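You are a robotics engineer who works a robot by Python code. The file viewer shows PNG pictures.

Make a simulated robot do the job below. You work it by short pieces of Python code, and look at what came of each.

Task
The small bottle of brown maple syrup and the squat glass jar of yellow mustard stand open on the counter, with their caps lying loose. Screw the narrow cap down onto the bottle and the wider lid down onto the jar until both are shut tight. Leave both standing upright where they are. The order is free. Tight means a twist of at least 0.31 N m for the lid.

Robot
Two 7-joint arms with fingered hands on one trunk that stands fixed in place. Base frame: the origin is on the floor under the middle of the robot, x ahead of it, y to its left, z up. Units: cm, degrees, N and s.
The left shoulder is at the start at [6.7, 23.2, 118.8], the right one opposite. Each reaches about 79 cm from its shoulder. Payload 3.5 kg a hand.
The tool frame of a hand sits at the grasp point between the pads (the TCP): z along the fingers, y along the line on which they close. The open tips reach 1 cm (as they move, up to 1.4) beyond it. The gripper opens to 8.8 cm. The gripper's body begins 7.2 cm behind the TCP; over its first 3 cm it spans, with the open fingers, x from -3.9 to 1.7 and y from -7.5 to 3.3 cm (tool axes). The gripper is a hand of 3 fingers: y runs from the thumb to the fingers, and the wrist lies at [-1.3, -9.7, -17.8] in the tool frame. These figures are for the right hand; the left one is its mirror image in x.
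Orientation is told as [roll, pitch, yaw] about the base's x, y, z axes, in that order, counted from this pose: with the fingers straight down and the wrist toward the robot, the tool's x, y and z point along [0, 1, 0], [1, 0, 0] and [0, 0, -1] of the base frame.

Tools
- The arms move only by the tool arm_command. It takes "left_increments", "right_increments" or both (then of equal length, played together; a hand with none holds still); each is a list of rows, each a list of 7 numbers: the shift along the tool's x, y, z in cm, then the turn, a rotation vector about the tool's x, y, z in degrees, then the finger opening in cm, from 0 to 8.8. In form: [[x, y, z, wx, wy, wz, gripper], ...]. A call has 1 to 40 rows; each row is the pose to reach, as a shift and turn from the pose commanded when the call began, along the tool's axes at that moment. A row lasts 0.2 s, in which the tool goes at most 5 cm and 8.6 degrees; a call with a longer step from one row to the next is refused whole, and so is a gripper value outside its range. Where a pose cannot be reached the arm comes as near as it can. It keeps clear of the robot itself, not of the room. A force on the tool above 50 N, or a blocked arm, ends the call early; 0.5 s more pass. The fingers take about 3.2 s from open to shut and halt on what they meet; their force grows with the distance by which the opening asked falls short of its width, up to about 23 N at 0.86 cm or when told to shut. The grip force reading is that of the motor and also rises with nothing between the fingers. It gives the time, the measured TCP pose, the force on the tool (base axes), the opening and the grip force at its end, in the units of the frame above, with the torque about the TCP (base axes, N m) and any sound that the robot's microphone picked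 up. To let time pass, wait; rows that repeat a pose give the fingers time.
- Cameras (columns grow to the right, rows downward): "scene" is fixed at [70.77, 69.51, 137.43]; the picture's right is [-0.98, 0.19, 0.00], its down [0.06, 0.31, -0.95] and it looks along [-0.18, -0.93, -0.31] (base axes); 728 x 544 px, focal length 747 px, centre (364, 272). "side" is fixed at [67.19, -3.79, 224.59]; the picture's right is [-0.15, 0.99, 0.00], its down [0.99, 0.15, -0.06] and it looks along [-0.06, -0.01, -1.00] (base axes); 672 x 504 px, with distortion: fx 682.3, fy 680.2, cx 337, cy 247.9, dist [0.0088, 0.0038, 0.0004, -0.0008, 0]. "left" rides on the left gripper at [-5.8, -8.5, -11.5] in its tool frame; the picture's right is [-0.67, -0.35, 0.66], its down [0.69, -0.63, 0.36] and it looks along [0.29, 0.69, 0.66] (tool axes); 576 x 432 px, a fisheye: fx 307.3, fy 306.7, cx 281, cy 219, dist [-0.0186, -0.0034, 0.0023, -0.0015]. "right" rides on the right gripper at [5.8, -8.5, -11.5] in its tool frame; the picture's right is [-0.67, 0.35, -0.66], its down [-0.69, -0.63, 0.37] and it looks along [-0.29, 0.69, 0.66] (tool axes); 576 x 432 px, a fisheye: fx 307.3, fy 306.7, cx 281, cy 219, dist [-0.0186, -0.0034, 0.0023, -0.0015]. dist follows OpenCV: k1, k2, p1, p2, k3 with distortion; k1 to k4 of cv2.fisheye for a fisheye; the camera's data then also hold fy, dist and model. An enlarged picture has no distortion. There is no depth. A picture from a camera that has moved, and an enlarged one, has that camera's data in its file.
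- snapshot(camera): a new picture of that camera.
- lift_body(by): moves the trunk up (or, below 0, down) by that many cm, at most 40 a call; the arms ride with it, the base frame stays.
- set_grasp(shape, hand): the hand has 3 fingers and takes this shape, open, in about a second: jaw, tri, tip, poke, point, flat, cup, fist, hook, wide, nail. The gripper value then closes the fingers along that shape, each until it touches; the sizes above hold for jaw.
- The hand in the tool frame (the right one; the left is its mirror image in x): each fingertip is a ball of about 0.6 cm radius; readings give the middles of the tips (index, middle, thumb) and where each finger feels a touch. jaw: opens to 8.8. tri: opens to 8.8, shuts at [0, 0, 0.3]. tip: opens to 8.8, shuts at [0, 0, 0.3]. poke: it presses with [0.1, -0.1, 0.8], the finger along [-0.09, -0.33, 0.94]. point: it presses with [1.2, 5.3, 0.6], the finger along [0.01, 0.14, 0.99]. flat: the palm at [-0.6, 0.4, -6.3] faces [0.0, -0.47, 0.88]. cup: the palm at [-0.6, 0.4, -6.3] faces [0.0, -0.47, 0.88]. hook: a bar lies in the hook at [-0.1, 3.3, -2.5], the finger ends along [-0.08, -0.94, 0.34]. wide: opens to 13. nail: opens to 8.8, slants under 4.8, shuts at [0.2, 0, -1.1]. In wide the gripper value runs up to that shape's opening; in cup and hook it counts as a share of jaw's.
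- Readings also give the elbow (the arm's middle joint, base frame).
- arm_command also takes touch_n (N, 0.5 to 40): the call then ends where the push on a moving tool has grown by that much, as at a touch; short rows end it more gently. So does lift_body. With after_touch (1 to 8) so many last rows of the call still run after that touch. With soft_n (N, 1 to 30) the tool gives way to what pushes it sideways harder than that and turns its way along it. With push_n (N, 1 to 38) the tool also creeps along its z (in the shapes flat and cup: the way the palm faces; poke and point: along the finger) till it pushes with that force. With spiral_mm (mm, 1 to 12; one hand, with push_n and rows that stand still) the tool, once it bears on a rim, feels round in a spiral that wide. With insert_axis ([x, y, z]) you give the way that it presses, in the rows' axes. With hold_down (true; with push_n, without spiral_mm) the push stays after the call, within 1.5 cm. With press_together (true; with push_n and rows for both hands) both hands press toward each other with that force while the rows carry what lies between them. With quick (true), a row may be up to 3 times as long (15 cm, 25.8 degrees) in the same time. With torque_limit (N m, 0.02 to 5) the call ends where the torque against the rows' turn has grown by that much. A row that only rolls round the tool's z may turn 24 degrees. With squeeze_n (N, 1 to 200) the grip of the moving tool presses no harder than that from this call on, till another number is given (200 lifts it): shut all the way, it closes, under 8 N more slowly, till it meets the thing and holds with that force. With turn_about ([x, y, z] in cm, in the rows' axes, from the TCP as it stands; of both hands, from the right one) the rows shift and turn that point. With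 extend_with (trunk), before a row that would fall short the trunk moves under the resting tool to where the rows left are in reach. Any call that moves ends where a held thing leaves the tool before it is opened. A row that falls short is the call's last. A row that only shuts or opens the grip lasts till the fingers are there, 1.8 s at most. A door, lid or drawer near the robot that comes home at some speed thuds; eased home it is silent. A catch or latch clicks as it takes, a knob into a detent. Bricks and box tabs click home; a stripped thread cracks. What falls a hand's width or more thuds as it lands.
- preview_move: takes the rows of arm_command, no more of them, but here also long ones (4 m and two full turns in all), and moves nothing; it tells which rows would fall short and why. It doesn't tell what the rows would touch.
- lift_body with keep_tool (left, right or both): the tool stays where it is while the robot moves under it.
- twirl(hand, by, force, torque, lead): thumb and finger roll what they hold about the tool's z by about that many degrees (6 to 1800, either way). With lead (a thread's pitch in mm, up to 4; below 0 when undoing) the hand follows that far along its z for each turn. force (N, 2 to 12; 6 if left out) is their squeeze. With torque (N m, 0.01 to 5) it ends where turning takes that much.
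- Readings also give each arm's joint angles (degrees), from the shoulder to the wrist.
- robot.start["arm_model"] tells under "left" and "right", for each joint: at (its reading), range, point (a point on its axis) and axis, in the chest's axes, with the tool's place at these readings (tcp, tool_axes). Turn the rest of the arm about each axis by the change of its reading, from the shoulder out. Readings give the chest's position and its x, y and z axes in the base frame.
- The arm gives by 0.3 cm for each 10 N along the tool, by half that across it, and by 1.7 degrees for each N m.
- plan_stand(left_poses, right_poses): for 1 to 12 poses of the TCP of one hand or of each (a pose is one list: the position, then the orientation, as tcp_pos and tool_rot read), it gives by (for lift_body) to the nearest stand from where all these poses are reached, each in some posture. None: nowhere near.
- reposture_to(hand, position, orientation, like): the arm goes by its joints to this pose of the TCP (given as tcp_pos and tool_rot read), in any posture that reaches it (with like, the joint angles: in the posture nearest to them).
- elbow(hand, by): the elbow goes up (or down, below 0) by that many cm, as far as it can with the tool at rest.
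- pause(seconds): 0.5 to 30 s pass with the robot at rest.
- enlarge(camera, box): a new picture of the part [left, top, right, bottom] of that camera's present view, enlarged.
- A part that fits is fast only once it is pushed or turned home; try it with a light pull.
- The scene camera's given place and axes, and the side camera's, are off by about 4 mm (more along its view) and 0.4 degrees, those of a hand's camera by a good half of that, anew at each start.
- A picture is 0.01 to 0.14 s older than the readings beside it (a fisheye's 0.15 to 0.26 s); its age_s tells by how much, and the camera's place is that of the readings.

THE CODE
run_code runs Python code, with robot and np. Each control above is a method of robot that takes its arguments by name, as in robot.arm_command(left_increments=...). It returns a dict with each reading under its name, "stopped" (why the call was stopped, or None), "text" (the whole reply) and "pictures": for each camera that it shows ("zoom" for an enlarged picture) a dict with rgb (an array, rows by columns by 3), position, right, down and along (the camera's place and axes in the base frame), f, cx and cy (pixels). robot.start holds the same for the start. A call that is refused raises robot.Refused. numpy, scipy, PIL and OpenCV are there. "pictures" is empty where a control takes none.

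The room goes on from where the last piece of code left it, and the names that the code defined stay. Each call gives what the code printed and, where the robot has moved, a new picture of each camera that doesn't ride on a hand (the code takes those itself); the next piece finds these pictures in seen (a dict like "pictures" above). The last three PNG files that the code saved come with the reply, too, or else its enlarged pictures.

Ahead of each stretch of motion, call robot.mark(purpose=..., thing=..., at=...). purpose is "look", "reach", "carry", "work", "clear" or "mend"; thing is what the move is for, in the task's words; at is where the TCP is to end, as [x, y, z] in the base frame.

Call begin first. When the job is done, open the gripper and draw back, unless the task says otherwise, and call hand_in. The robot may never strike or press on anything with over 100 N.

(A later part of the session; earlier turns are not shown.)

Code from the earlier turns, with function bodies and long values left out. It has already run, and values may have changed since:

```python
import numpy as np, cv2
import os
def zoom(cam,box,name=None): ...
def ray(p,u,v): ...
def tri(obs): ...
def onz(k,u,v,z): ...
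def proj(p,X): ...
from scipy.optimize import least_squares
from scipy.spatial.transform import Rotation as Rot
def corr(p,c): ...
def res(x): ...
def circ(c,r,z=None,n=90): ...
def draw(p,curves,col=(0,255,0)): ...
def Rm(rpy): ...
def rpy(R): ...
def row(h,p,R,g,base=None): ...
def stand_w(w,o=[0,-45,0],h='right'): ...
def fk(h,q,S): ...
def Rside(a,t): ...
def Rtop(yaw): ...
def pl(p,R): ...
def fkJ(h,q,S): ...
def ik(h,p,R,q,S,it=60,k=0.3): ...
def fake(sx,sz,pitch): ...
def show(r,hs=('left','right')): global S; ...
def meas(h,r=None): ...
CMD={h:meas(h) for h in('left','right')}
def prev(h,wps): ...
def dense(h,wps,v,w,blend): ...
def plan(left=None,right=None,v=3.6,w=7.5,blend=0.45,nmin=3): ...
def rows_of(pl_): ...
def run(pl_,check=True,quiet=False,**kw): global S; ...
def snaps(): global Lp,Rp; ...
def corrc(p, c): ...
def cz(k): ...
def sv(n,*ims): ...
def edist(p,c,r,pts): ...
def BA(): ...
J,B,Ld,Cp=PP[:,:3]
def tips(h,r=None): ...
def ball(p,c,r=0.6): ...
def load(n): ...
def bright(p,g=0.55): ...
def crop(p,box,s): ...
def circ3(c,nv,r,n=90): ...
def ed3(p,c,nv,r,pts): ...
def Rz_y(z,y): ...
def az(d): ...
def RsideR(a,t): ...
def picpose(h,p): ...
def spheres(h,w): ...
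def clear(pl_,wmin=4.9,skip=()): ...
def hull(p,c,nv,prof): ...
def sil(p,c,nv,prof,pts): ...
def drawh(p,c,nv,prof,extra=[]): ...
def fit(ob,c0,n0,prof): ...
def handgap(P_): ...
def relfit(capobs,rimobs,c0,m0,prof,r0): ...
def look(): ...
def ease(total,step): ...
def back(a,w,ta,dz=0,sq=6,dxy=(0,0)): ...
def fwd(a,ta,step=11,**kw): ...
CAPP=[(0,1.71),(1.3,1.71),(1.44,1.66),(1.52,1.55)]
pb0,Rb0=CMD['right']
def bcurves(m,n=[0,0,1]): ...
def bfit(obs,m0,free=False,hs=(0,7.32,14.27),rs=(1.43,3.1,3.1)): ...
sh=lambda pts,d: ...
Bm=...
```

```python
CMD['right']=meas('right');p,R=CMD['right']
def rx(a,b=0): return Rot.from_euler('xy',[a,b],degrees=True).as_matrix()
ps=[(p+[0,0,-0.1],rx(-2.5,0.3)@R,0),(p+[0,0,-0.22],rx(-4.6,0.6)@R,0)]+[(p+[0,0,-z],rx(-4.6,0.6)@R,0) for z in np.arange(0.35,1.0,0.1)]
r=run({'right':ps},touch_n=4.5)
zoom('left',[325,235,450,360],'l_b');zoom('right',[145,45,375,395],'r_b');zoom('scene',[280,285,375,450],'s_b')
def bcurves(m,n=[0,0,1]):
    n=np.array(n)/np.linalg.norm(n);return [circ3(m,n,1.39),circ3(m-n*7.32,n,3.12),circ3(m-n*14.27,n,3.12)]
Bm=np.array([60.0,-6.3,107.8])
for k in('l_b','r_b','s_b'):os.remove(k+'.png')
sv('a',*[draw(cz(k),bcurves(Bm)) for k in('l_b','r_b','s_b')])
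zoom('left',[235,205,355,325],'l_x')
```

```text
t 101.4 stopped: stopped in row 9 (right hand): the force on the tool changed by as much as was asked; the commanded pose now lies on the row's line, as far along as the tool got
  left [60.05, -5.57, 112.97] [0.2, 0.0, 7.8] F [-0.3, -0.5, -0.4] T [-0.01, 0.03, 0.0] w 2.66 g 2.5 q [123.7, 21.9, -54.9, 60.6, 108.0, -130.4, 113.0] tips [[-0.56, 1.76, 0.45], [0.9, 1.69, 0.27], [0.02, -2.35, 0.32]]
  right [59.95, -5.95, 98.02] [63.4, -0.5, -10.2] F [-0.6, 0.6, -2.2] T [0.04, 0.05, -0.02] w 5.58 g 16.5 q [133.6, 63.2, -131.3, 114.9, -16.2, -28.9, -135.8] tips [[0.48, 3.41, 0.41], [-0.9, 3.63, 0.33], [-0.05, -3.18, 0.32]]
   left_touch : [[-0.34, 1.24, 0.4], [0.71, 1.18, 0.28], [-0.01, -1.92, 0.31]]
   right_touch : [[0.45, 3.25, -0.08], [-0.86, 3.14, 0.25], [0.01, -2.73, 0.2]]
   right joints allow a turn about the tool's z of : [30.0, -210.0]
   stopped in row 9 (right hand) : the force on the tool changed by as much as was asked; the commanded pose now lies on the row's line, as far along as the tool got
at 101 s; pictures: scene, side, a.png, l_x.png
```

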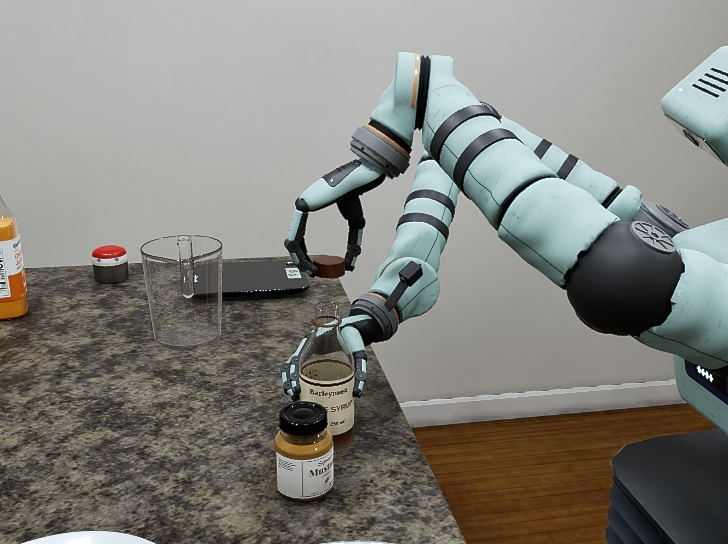

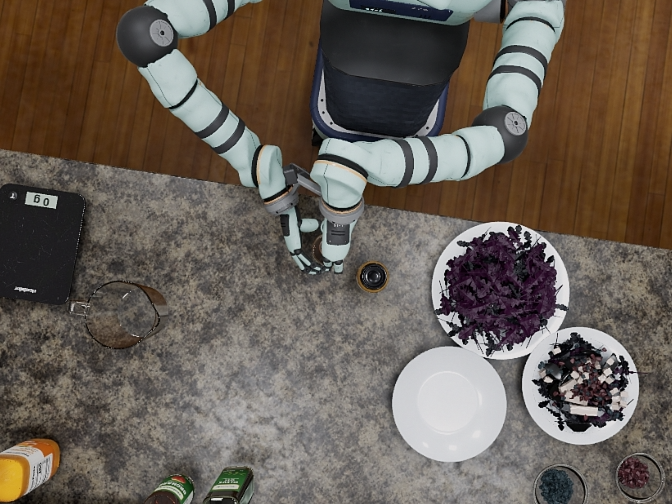

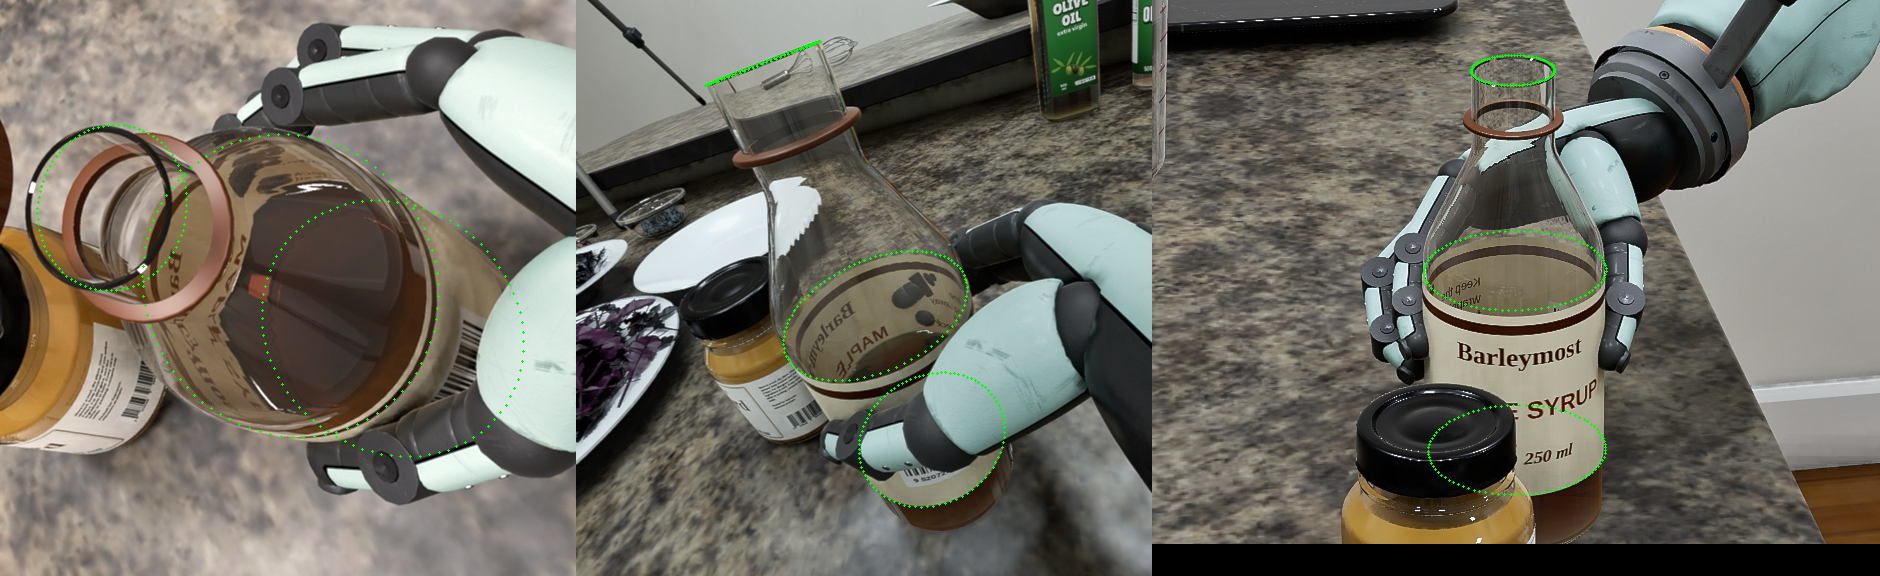

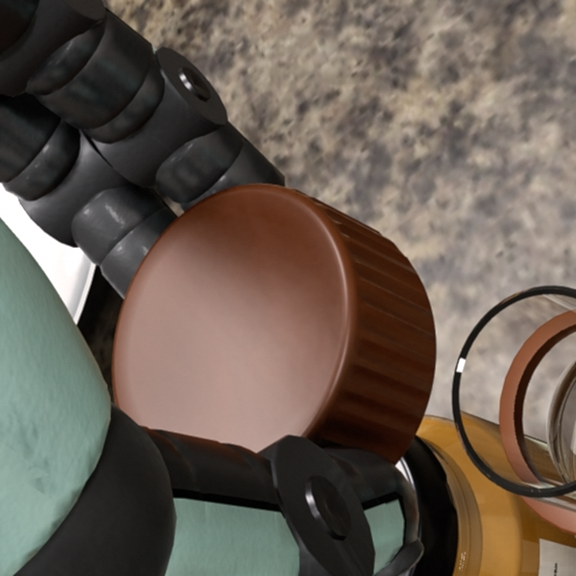

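```python
Bm=np.array([60.05,-6.15,107.8]);CMD['left']=meas('left');CMD['right']=meas('right')
RT=Rtop(22);tg=Bm+[0,0,1.0]-RT@np.array([0.1,-0.2,1.1])
robot.mark(purpose='carry',thing='narrow cap',at=[float(tg[0]),float(tg[1]),108.0])
P_=plan(left=[(tg,RT,0)],v=0.9,w=4);p,R=CMD['right'];P_['right']=[(p-[0,0,0.1],R,0)]*len(P_['left'])
r=run(P_);print(tg)
def look2():
    zoom('left',[235,205,375,345],'l_x');zoom('scene',[287,270,367,330],'s_x');zoom('right',[110,0,270,160],'r_x')
    sv('a',*[bright(cz(k),0.8)['rgb'] for k in('l_x','r_x','s_x')])
    for k in('l_x','r_x','s_x'): os.remove(k+'.png')
look2()
```

```text
t 102.8 stopped: None
  left [60.21, -6.14, 110.06] [0.0, -0.1, 22.2] F [1.0, -0.2, 0.1] T [0.04, 0.01, 0.01] w 2.66 g 2.8 q [125.1, 18.3, -62.3, 56.9, 112.2, -134.4, 129.8] tips [[-0.56, 1.76, 0.45], [0.9, 1.69, 0.27], [0.02, -2.35, 0.32]]
  right [59.98, -5.95, 97.97] [63.5, -0.5, -10.1] F [-0.3, -1.2, 0.5] T [-0.03, 0.05, 0.05] w 5.58 g 16.5 q [133.3, 63.1, -131.2, 114.7, -16.4, -28.7, -135.7] tips [[0.48, 3.41, 0.41], [-0.9, 3.63, 0.33], [0.12, -3.22, 0.31]]
   left_touch : [[-0.35, 1.3, 0.36], [0.73, 1.17, 0.33], [0.0, -1.88, 0.38]]
   right_touch : [[0.54, 3.15, -0.03], [-0.87, 3.28, 0.25], [0.08, -2.81, 0.24]]
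   left joints allow a turn about the tool's z of : [120.0, -20.0]
   right joints allow a turn about the tool's z of : [30.0, -210.0]
[ 60.27289743  -6.16779707 109.9       ]
at 103 s; pictures: scene, side, a.png
```

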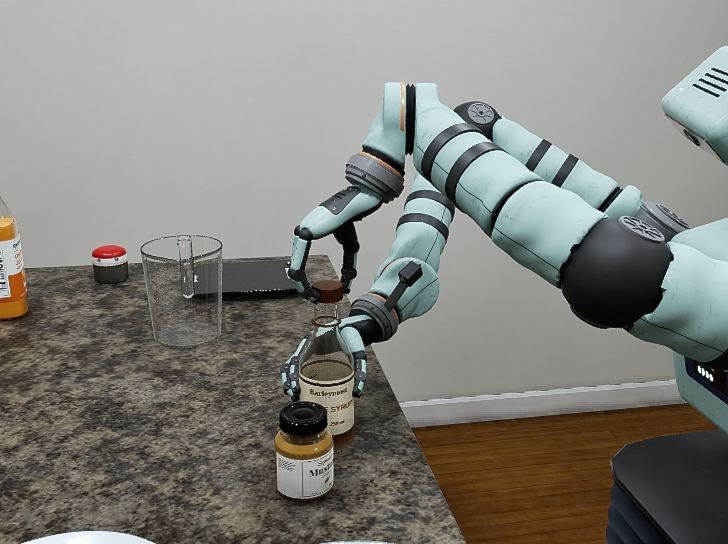

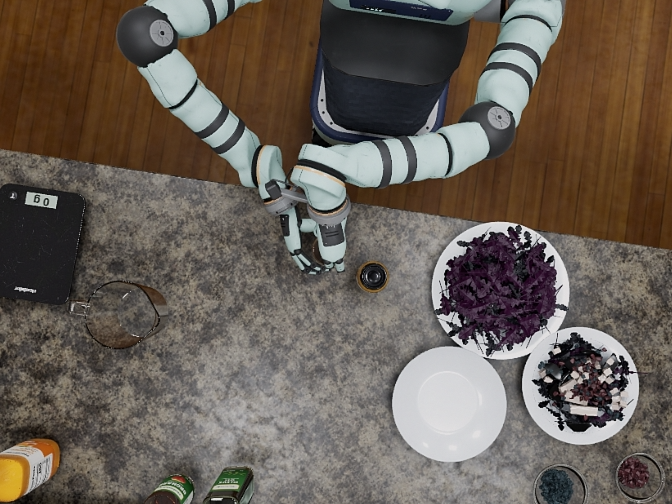

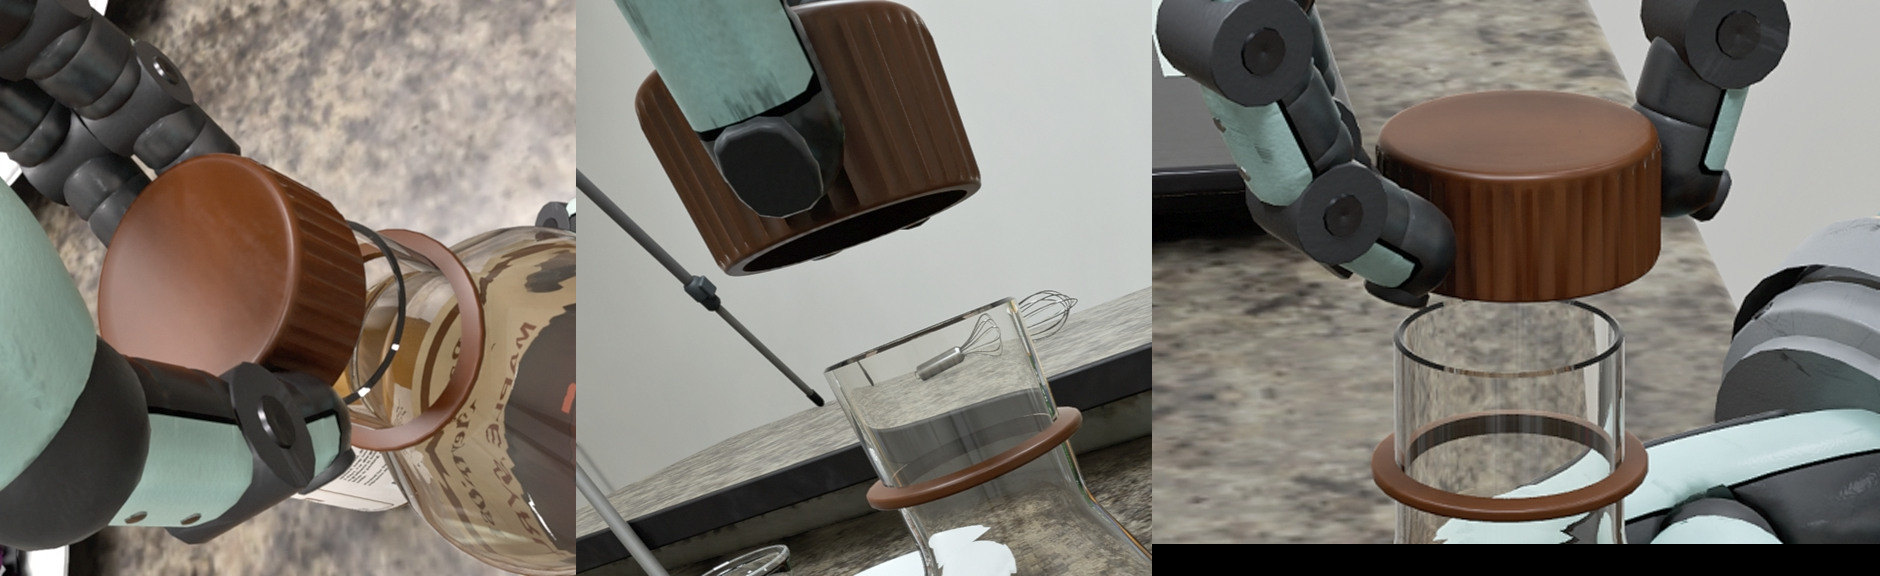

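```python
capobs=[('l_x',[(97,310),(108,250),(140,195),(185,159),(220,153),(280,172),(325,200),(355,240),(366,290),(358,345),(338,382)],0.03),
('r_x',sh([(635,100),(660,165),(700,235),(727,274),(770,270),(860,245),(950,205),(981,181),(955,115),(930,38),(900,4)],576),0.03),
('s_x',sh([(1378,135),(1420,100),(1510,90),(1600,96),(1655,122),(1661,200),(1660,255),(1620,287),(1520,302),(1460,298)],1152),0.03)]
rimobs=[('l_x',[(355,222),(390,252),(405,300),(398,355),(370,393)],0.04),
('r_x',sh([(826,368),(1013,298),(920,328)],576),0.04),
('s_x',sh([(1394,337),(1624,335),(1510,377),(1430,365),(1590,365),(1425,309),(1595,307)],1152),0.04)]
pL,RLm=meas('left')
c,n,m=relfit(capobs,rimobs,pL+RLm@np.array([0.1,-0.2,1.1]),Bm,CAPP,1.40)
print('left tool',RLm.T@(c-pL),RLm.T@n)
```

```text
res [-0.3 -0.1 -0.   0.9  0.6  0.8 -0.8 -0.6  0.3  1.   0.3  0.8 -1.  -1.  -0.9 -0.6  0.2  0.2  0.1 -1.8 -0.6  0.9  0.5  1.2 -1.5 -0.6  1.2 -0.   0.2  1.6  0.8
  0.5 -0.  -1.  -0.9  0.3  0.1  1.3  2.  -0.   1.   0.1 -0.7 -0.9 -0.4  0.9  0.8 -0.2 -0.  -0.6  0.3  0.5 -0.3 -0.1 -0.5  1.  -0.5]
cap [ 59.91  -6.12 109.04] tilt deg [0.9 0.5] +- [0.6 0.4] mouth [ 60.01  -6.34 107.8    1.38] mouth-cap [ 0.1  -0.21 -1.23]
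left tool [ 0.12895805 -0.27486083  1.02410044] [ 0.00245236  0.02052684 -0.99978629]
at 103 s; pictures: a.png
```

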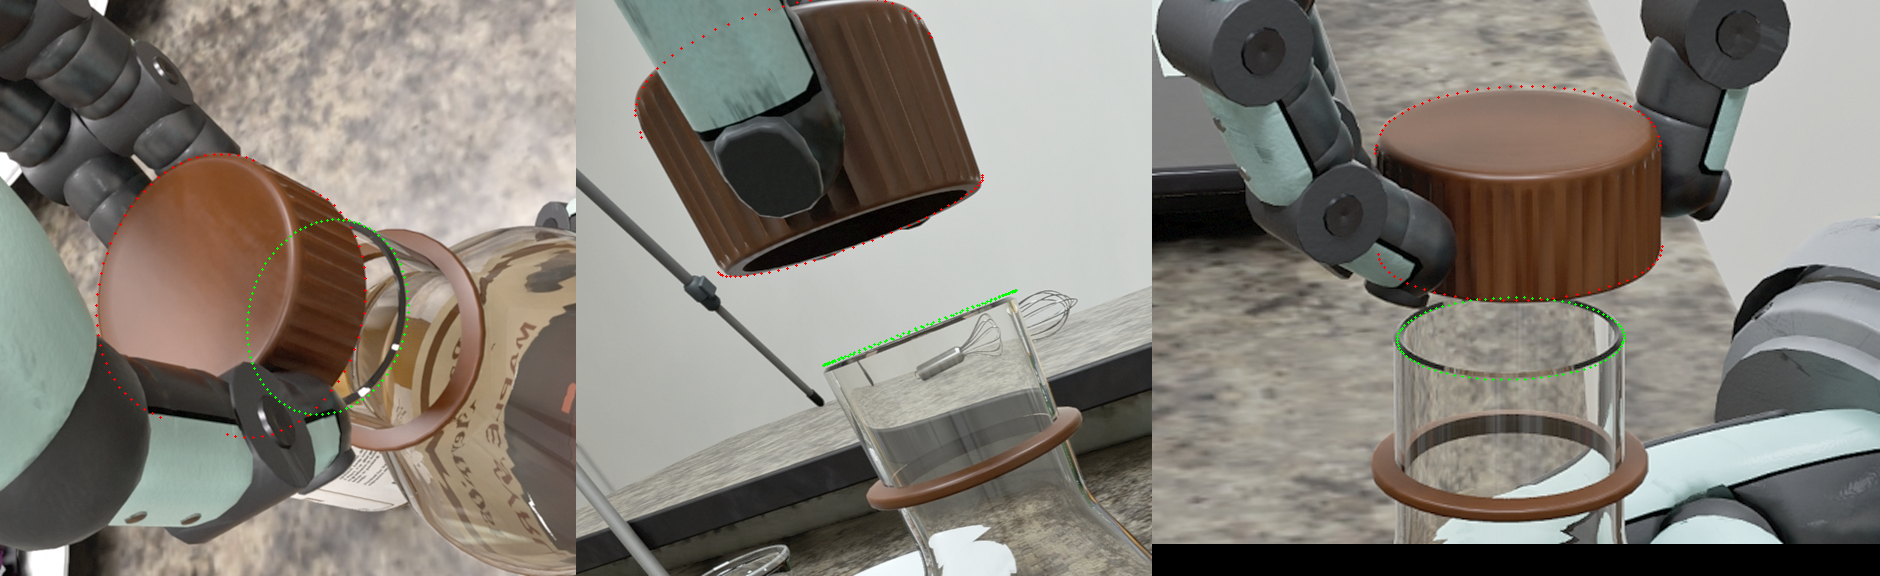

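```python
CMD['left']=meas('left');p,R=CMD['left'];d=np.array([0.12,-0.19,0])
r=run({'left':[(p+d*0.7+[0,0,-0.3],R,0),(p+d+[0,0,-0.7],R,0),(p+d+[0,0,-0.9],R,0)]})
look2()
```

```text
t 103.6 stopped: None
  left [60.32, -6.21, 109.15] [0.0, -0.1, 22.1] F [-1.1, 0.8, 0.7] T [0.0, 0.0, 0.01] w 2.66 g 2.3 q [124.2, 18.1, -62.5, 57.3, 111.1, -133.5, 129.6] tips [[-0.56, 1.76, 0.45], [0.9, 1.69, 0.27], [0.02, -2.35, 0.32]]
  right [59.98, -5.95, 97.97] [63.5, -0.5, -10.1] F [-0.2, -0.7, 1.3] T [0.01, 0.04, -0.01] w 5.58 g 15.6 q [133.3, 63.1, -131.2, 114.7, -16.4, -28.7, -135.7] tips [[0.48, 3.41, 0.41], [-0.9, 3.63, 0.33], [0.12, -3.22, 0.31]]
   left_touch : [[-0.41, 1.28, 0.35], [0.7, 1.19, 0.3], [-0.07, -1.9, 0.32]]
   right_touch : [[0.48, 3.18, -0.08], [-0.88, 3.18, 0.32], [-0.04, -2.8, 0.19]]
   left joints allow a turn about the tool's z of : [120.0, -20.0]
at 104 s; pictures: scene, side, a.png
```

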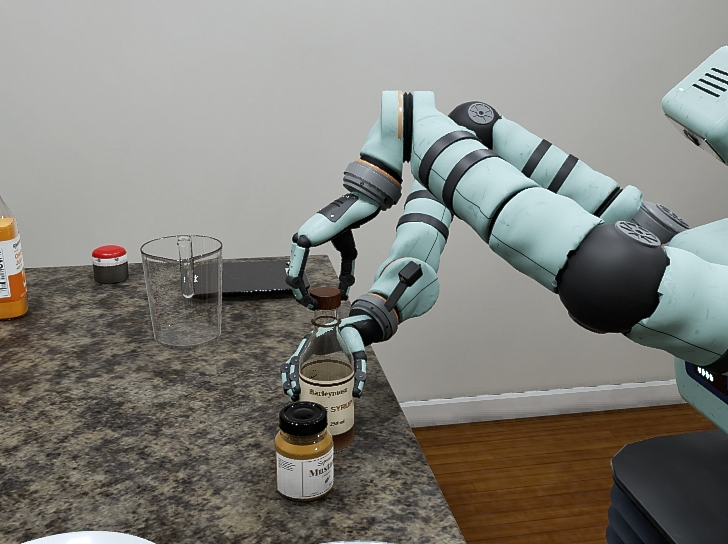

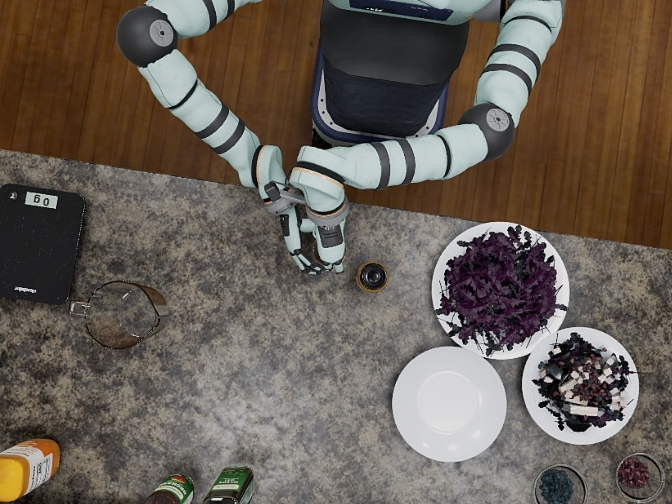

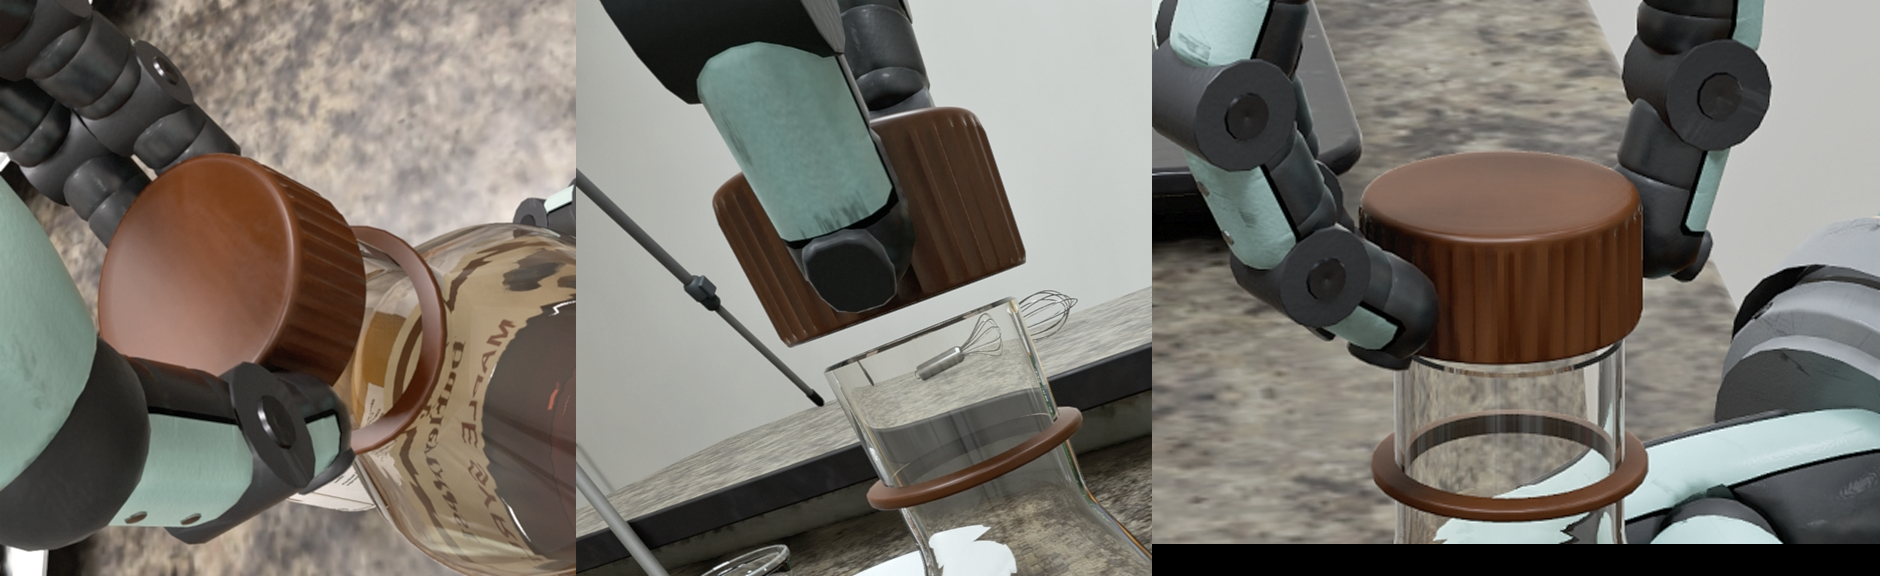

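```python
CMD['left']=meas('left');p,R=CMD['left'];d=np.array([-0.07,-0.09,0])
ps=[(p+d+[0,0,-z],R,0) for z in np.arange(0.1,1.65,0.1)]
r=run({'left':ps},touch_n=1.7);print(p)
look2()
```

```text
t 107.0 stopped: stopped in row 14 (left hand): the force on the tool changed by as much as was asked; the commanded pose now lies on the row's line, as far along as the tool got
  left [60.15, -6.21, 107.86] [0.0, -0.1, 22.1] F [0.8, 1.2, 0.0] T [0.02, 0.01, -0.04] w 2.66 g 2.6 q [123.0, 18.5, -63.2, 59.5, 110.8, -132.9, 130.9] tips [[-0.56, 1.76, 0.45], [0.93, 1.78, 0.42], [0.14, -2.32, 0.28]]
  right [59.99, -5.95, 98.02] [63.5, -0.5, -10.1] F [-1.3, -0.2, 0.5] T [0.02, 0.04, 0.02] w 5.61 g 16.1 q [133.4, 63.2, -131.2, 114.7, -16.4, -28.6, -135.7] tips [[0.54, 3.29, 0.46], [-0.85, 3.51, 0.16], [-0.02, -3.16, 0.26]]
   left_touch : [[-0.34, 1.29, 0.4], [0.66, 1.27, 0.3], [0.01, -1.95, 0.3]]
   right_touch : [[0.55, 3.14, -0.16], [-0.86, 3.14, 0.25], [-0.05, -2.79, 0.12]]
   left joints allow a turn about the tool's z of : [120.0, -20.0]
   stopped in row 14 (left hand) : the force on the tool changed by as much as was asked; the commanded pose now lies on the row's line, as far along as the tool got
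[ 60.32  -6.21 109.15]
at 107 s; pictures: scene, side, a.png
```

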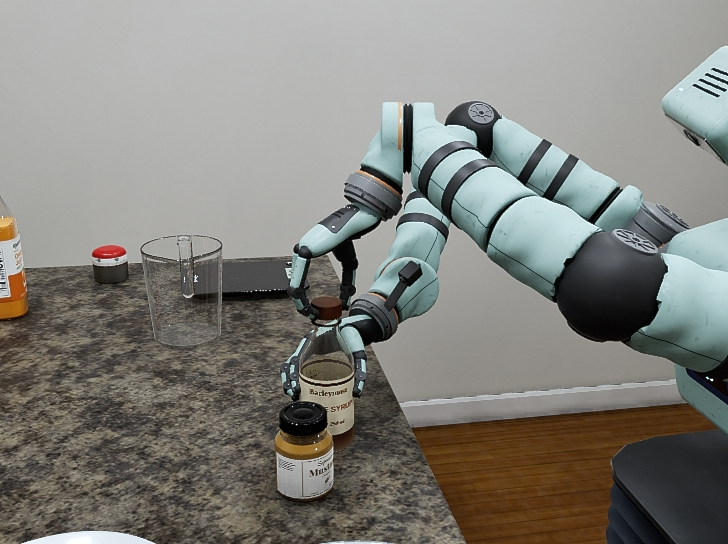

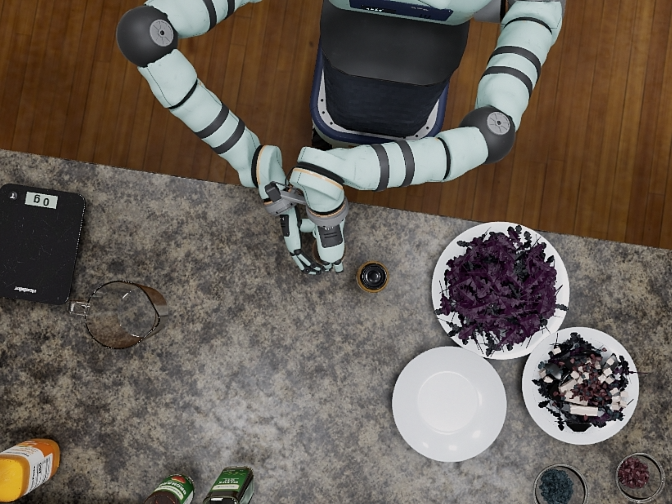

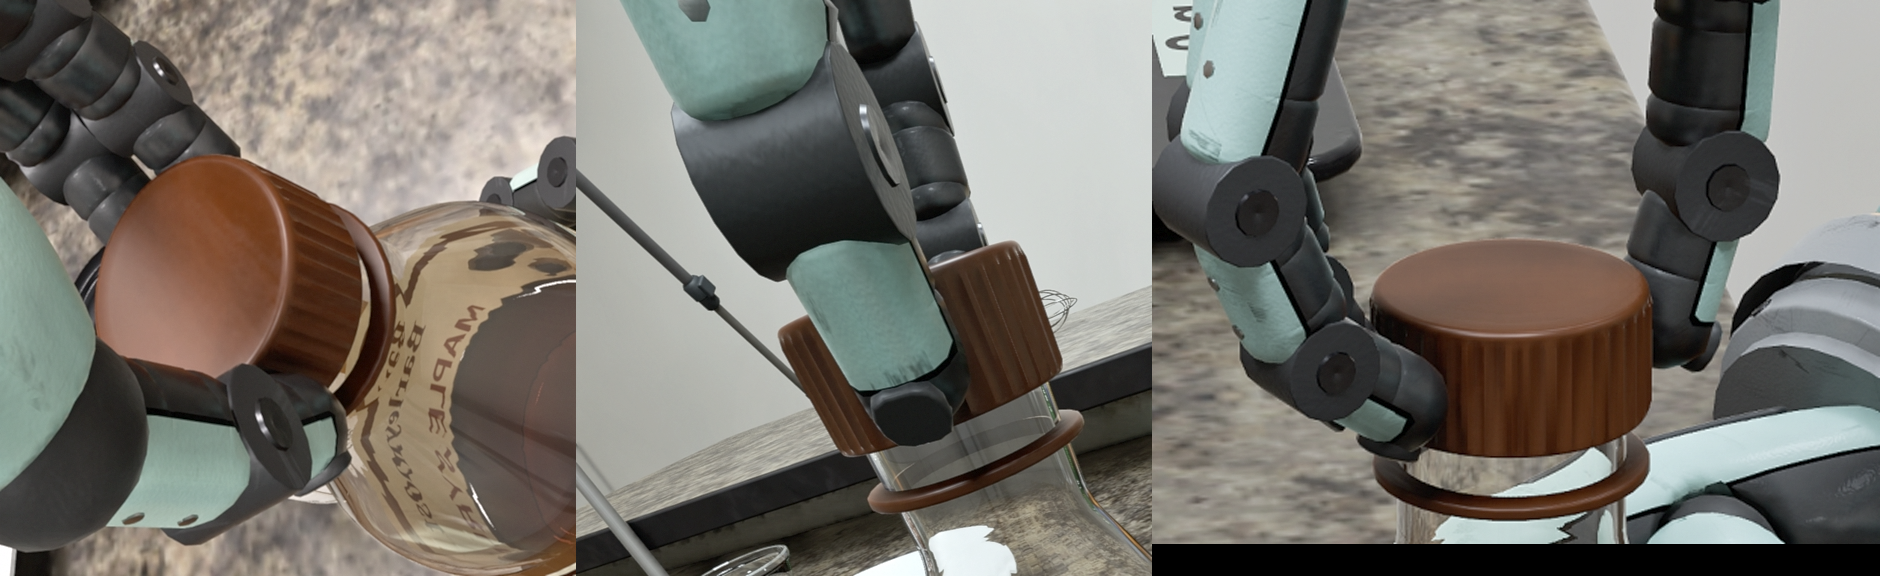

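```python
TA=[0.12,-0.22,0]
t=robot.preview_move(left_increments=[[0,0,0,0,0,float(a),0] for a in ease(108,11)])['text'];print(t)
if t.startswith('every'):
    robot.mark(purpose='work',thing='narrow cap',at=[60.1,-6.2,107.5])
    r=fwd(108,TA,push_n=2,squeeze_n=4.5,torque_limit=0.15)
look2()
```

```text
every row is in reach
left fingertips at the last pose, as now bent (base frame): [[59.8, -8.1, 107.4], [61.2, -8.1, 107.5], [60.2, -4.0, 107.5]]
t 110.1 stopped: None
  left [59.97, -6.64, 107.87] [0.1, -0.1, -85.9] F [0.6, 0.6, 1.7] T [0.01, -0.01, 0.03] w 2.6 g 4.4 q [108.6, 17.6, -28.3, 47.6, 120.5, -115.5, 4.7] tips [[-0.49, 1.76, 0.45], [0.93, 1.78, 0.42], [0.02, -2.32, 0.3]]
  right [59.94, -5.96, 98.04] [63.4, -0.5, -10.3] F [0.3, 0.3, -0.4] T [0.06, 0.07, -0.02] w 5.61 g 16.1 q [133.5, 63.3, -131.3, 114.9, -16.3, -28.8, -135.7] tips [[0.54, 3.29, 0.46], [-0.85, 3.51, 0.16], [-0.02, -3.16, 0.26]]
   left_touch : [[-0.45, 1.41, 0.28], [0.73, 1.21, 0.3], [0.06, -1.79, 0.36]]
   right_touch : [[0.52, 3.13, -0.09], [-0.85, 3.1, 0.27], [-0.02, -2.77, 0.1]]
   left joints allow a turn about the tool's z of : [10.0, -130.0]
at 110 s; pictures: scene, side, a.png
```

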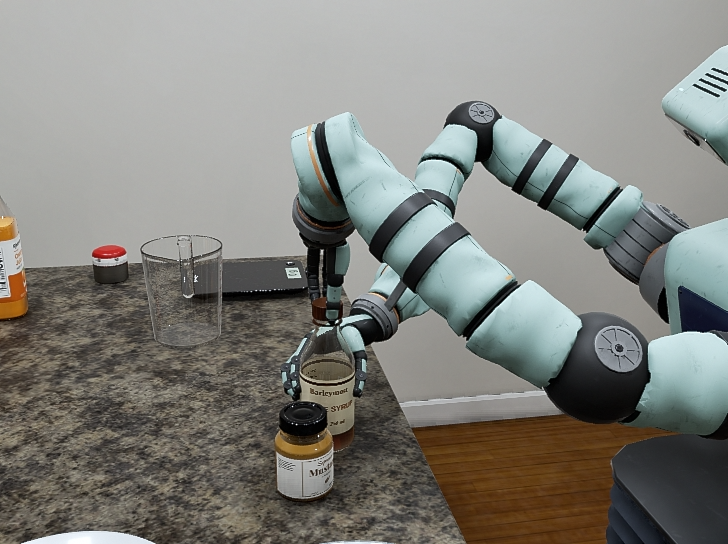

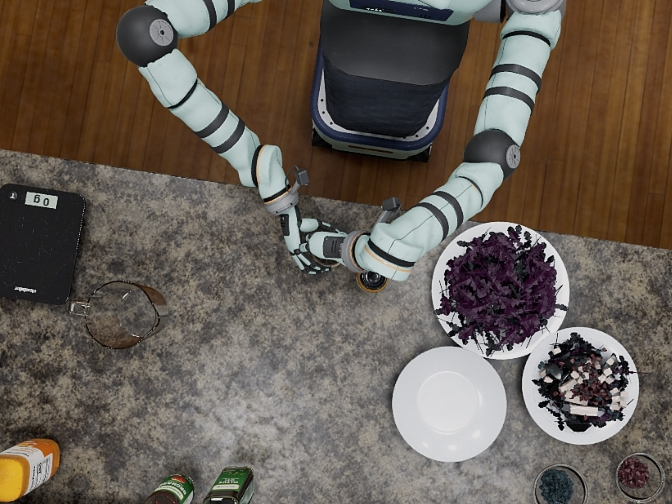

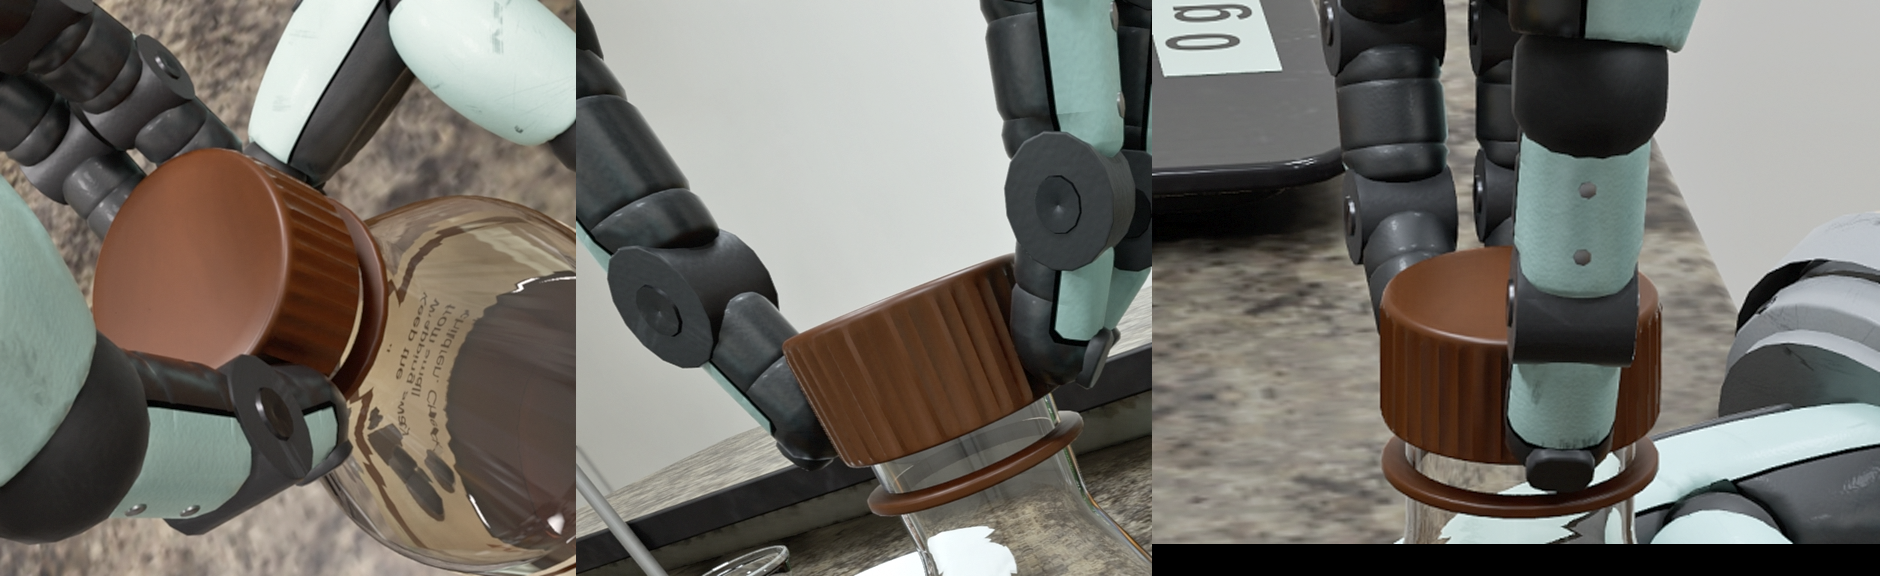

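```python
TA=[0.12,-0.15,0]
r=back(108,4.7,TA,dz=0.0,sq=6,dxy=(0,-0.04))
if not r['stopped'] and r['left_gripper_width']>2.2:
    r=fwd(108,TA,push_n=2,torque_limit=0.15)
look2()
```

```text
t 114.9 stopped: None
  left [60.13, -6.52, 107.84] [-0.4, -0.2, 22.1] F [0.9, 0.6, -0.1] T [0.02, -0.02, -0.01] w 2.66 g 4.6 q [124.0, 19.3, -66.0, 60.2, 111.6, -130.1, 130.4] tips [[-0.5, 1.64, 0.42], [0.85, 1.73, 0.31], [0.02, -2.45, 0.2]]
  right [59.97, -5.97, 98.05] [63.6, -0.5, -10.3] F [-1.7, 0.9, -0.5] T [0.02, 0.04, -0.02] w 5.53 g 16.1 q [133.4, 63.2, -131.2, 114.8, -16.4, -28.6, -135.7] tips [[0.37, 3.29, 0.33], [-0.85, 3.51, 0.16], [-0.02, -3.16, 0.26]]
   left_touch : [[-0.37, 1.19, 0.39], [0.78, 1.16, 0.26], [0.07, -1.92, 0.2]]
   right_touch : [[0.38, 3.14, -0.07], [-0.91, 3.07, 0.15], [-0.14, -2.93, 0.16]]
   left joints allow a turn about the tool's z of : [120.0, -20.0]
t 117.9 stopped: None
  left [59.89, -6.51, 107.63] [-0.1, 0.0, -86.1] F [-1.2, -1.4, 1.3] T [-0.06, 0.0, 0.03] w 2.34 g 6.0 q [109.1, 18.3, -30.6, 47.3, 122.1, -114.3, 3.8] tips [[-0.5, 1.64, 0.42], [0.88, 1.71, 0.42], [0.01, -2.4, 0.34]]
  right [59.96, -5.99, 97.84] [63.4, -0.5, -10.3] F [0.5, 2.5, -1.3] T [0.04, 0.02, -0.02] w 5.53 g 16.1 q [133.5, 63.1, -131.3, 114.8, -16.2, -28.7, -135.7] tips [[0.37, 3.29, 0.33], [-0.85, 3.51, 0.16], [-0.02, -3.16, 0.26]]
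   left_touch : [[-0.38, 1.33, 0.42], [0.72, 1.13, 0.49], [0.02, -2.03, 0.29]]
   right_touch : [[0.41, 3.15, -0.19], [-0.93, 3.05, 0.21], [-0.01, -2.77, 0.18]]
   left joints allow a turn about the tool's z of : [10.0, -130.0]
at 118 s; pictures: scene, side, a.png
```

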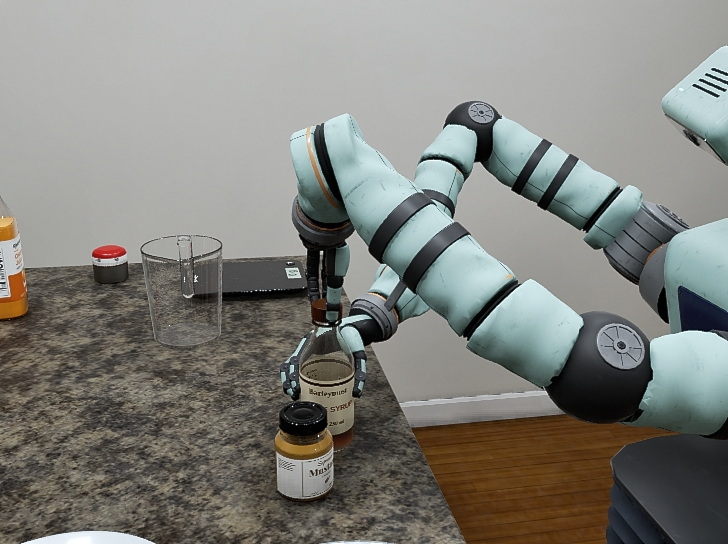

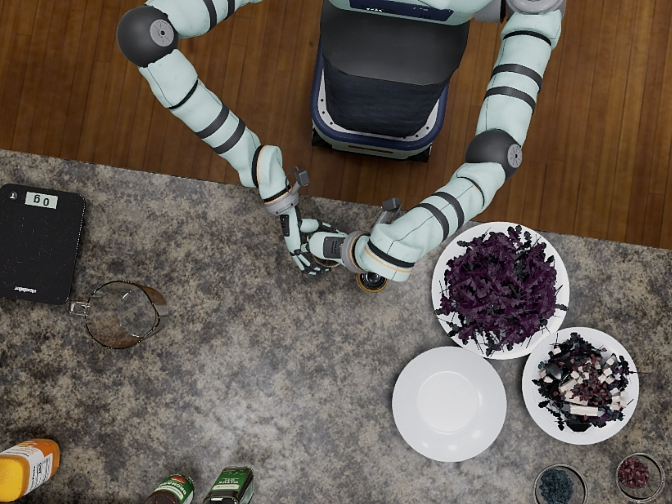

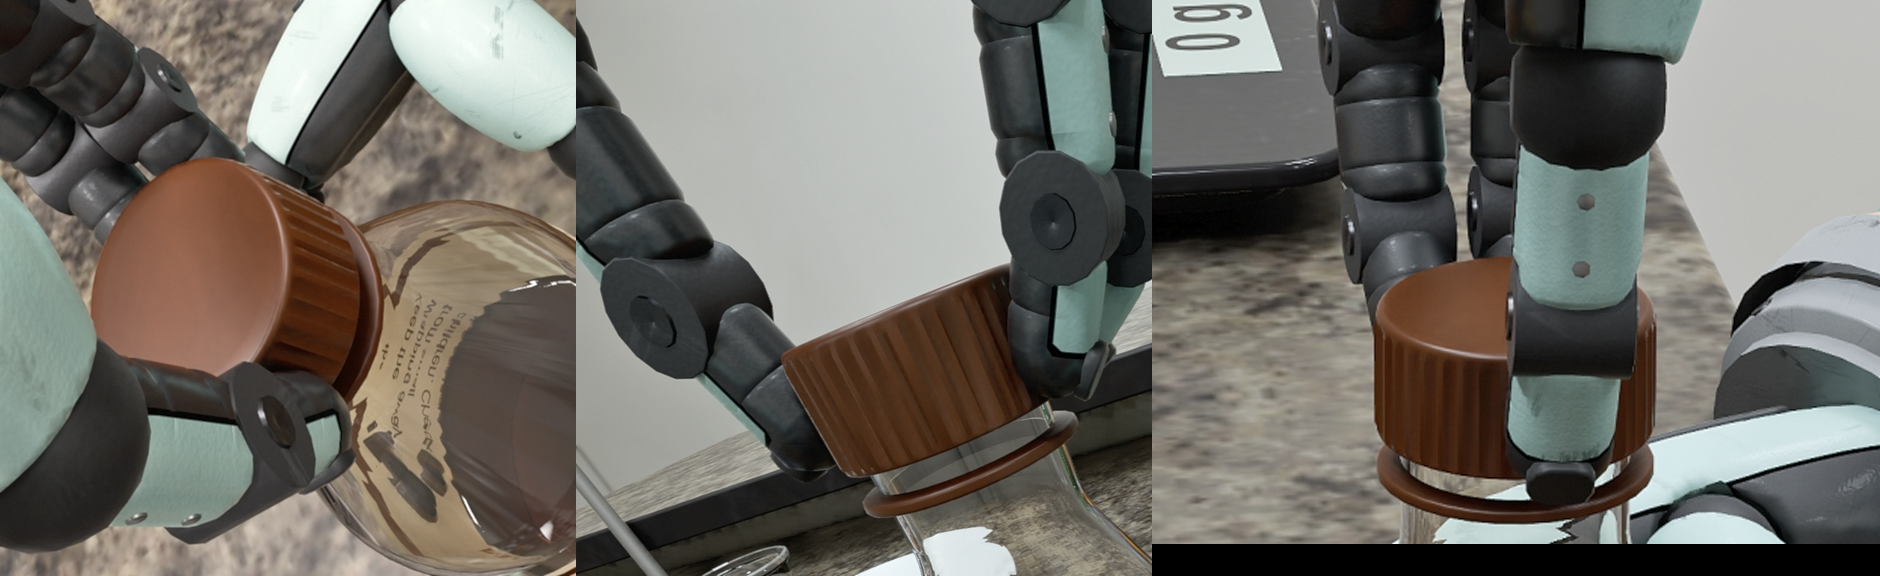

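```python
TA=[0.12,-0.27,0]
r=back(108,4.7,TA,dz=0.0,sq=11,dxy=(0,0.05))
if not r['stopped'] and r['left_gripper_width']>2.0:
    r=fwd(108,TA,step=8,push_n=2,torque_limit=0.14)
look2()
```

```text
t 122.9 stopped: None
  left [60.31, -6.43, 107.56] [-0.1, -0.4, 22.0] F [0.7, -0.5, 0.0] T [-0.01, -0.03, 0.03] w 2.59 g 7.8 q [124.9, 19.7, -68.3, 60.2, 112.2, -128.0, 129.6] tips [[-0.52, 1.55, 0.3], [1.0, 1.49, 0.27], [0.0, -2.4, 0.17]]
  right [59.86, -5.99, 97.87] [63.5, -0.4, -10.3] F [-0.4, 0.5, -1.8] T [0.03, 0.1, -0.03] w 5.62 g 16.1 q [133.5, 63.2, -131.3, 114.8, -16.3, -28.6, -135.7] tips [[0.49, 3.27, 0.29], [-0.91, 3.59, 0.19], [-0.02, -3.16, 0.26]]
   left_touch : [[-0.49, 1.21, 0.29], [0.81, 1.22, 0.33], [0.14, -1.96, 0.2]]
   right_touch : [[0.54, 3.15, -0.1], [-0.92, 3.23, 0.28], [0.0, -2.72, 0.18]]
   left joints allow a turn about the tool's z of : [120.0, -20.0]
t 125.7 stopped: stopped in row 11 (left hand): the torque grew by the amount asked; the commanded pose is now the measured one
  left [60.2, -6.52, 107.6] [0.2, -0.3, -38.4] F [1.6, -1.5, 0.7] T [0.01, -0.03, 0.21] w 2.38 g 11.2 q [108.9, 27.2, -45.8, 71.7, 101.6, -103.5, 58.3] tips [[-0.52, 1.55, 0.3], [0.94, 1.36, 0.25], [-0.3, -2.37, 0.22]]
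  right [59.89, -6.03, 97.88] [63.5, -0.6, -10.9] F [-2.2, 2.3, -0.7] T [0.0, -0.07, -0.15] w 5.54 g 15.9 q [133.8, 63.0, -131.7, 115.0, -15.3, -29.5, -135.8] tips [[0.6, 3.33, 0.43], [-0.88, 3.55, 0.18], [-0.02, -3.16, 0.26]]
   left_touch : [[-0.41, 1.32, 0.28], [0.67, 1.15, 0.19], [-0.27, -2.02, 0.3]]
   right_touch : [[0.43, 3.04, -0.14], [-0.93, 3.2, 0.28], [-0.1, -2.94, 0.08]]
   left joints allow a turn about the tool's z of : [60.0, -80.0]
   stopped in row 11 (left hand) : the torque grew by the amount asked; the commanded pose is now the measured one
at 126 s; pictures: scene, side, a.png
```

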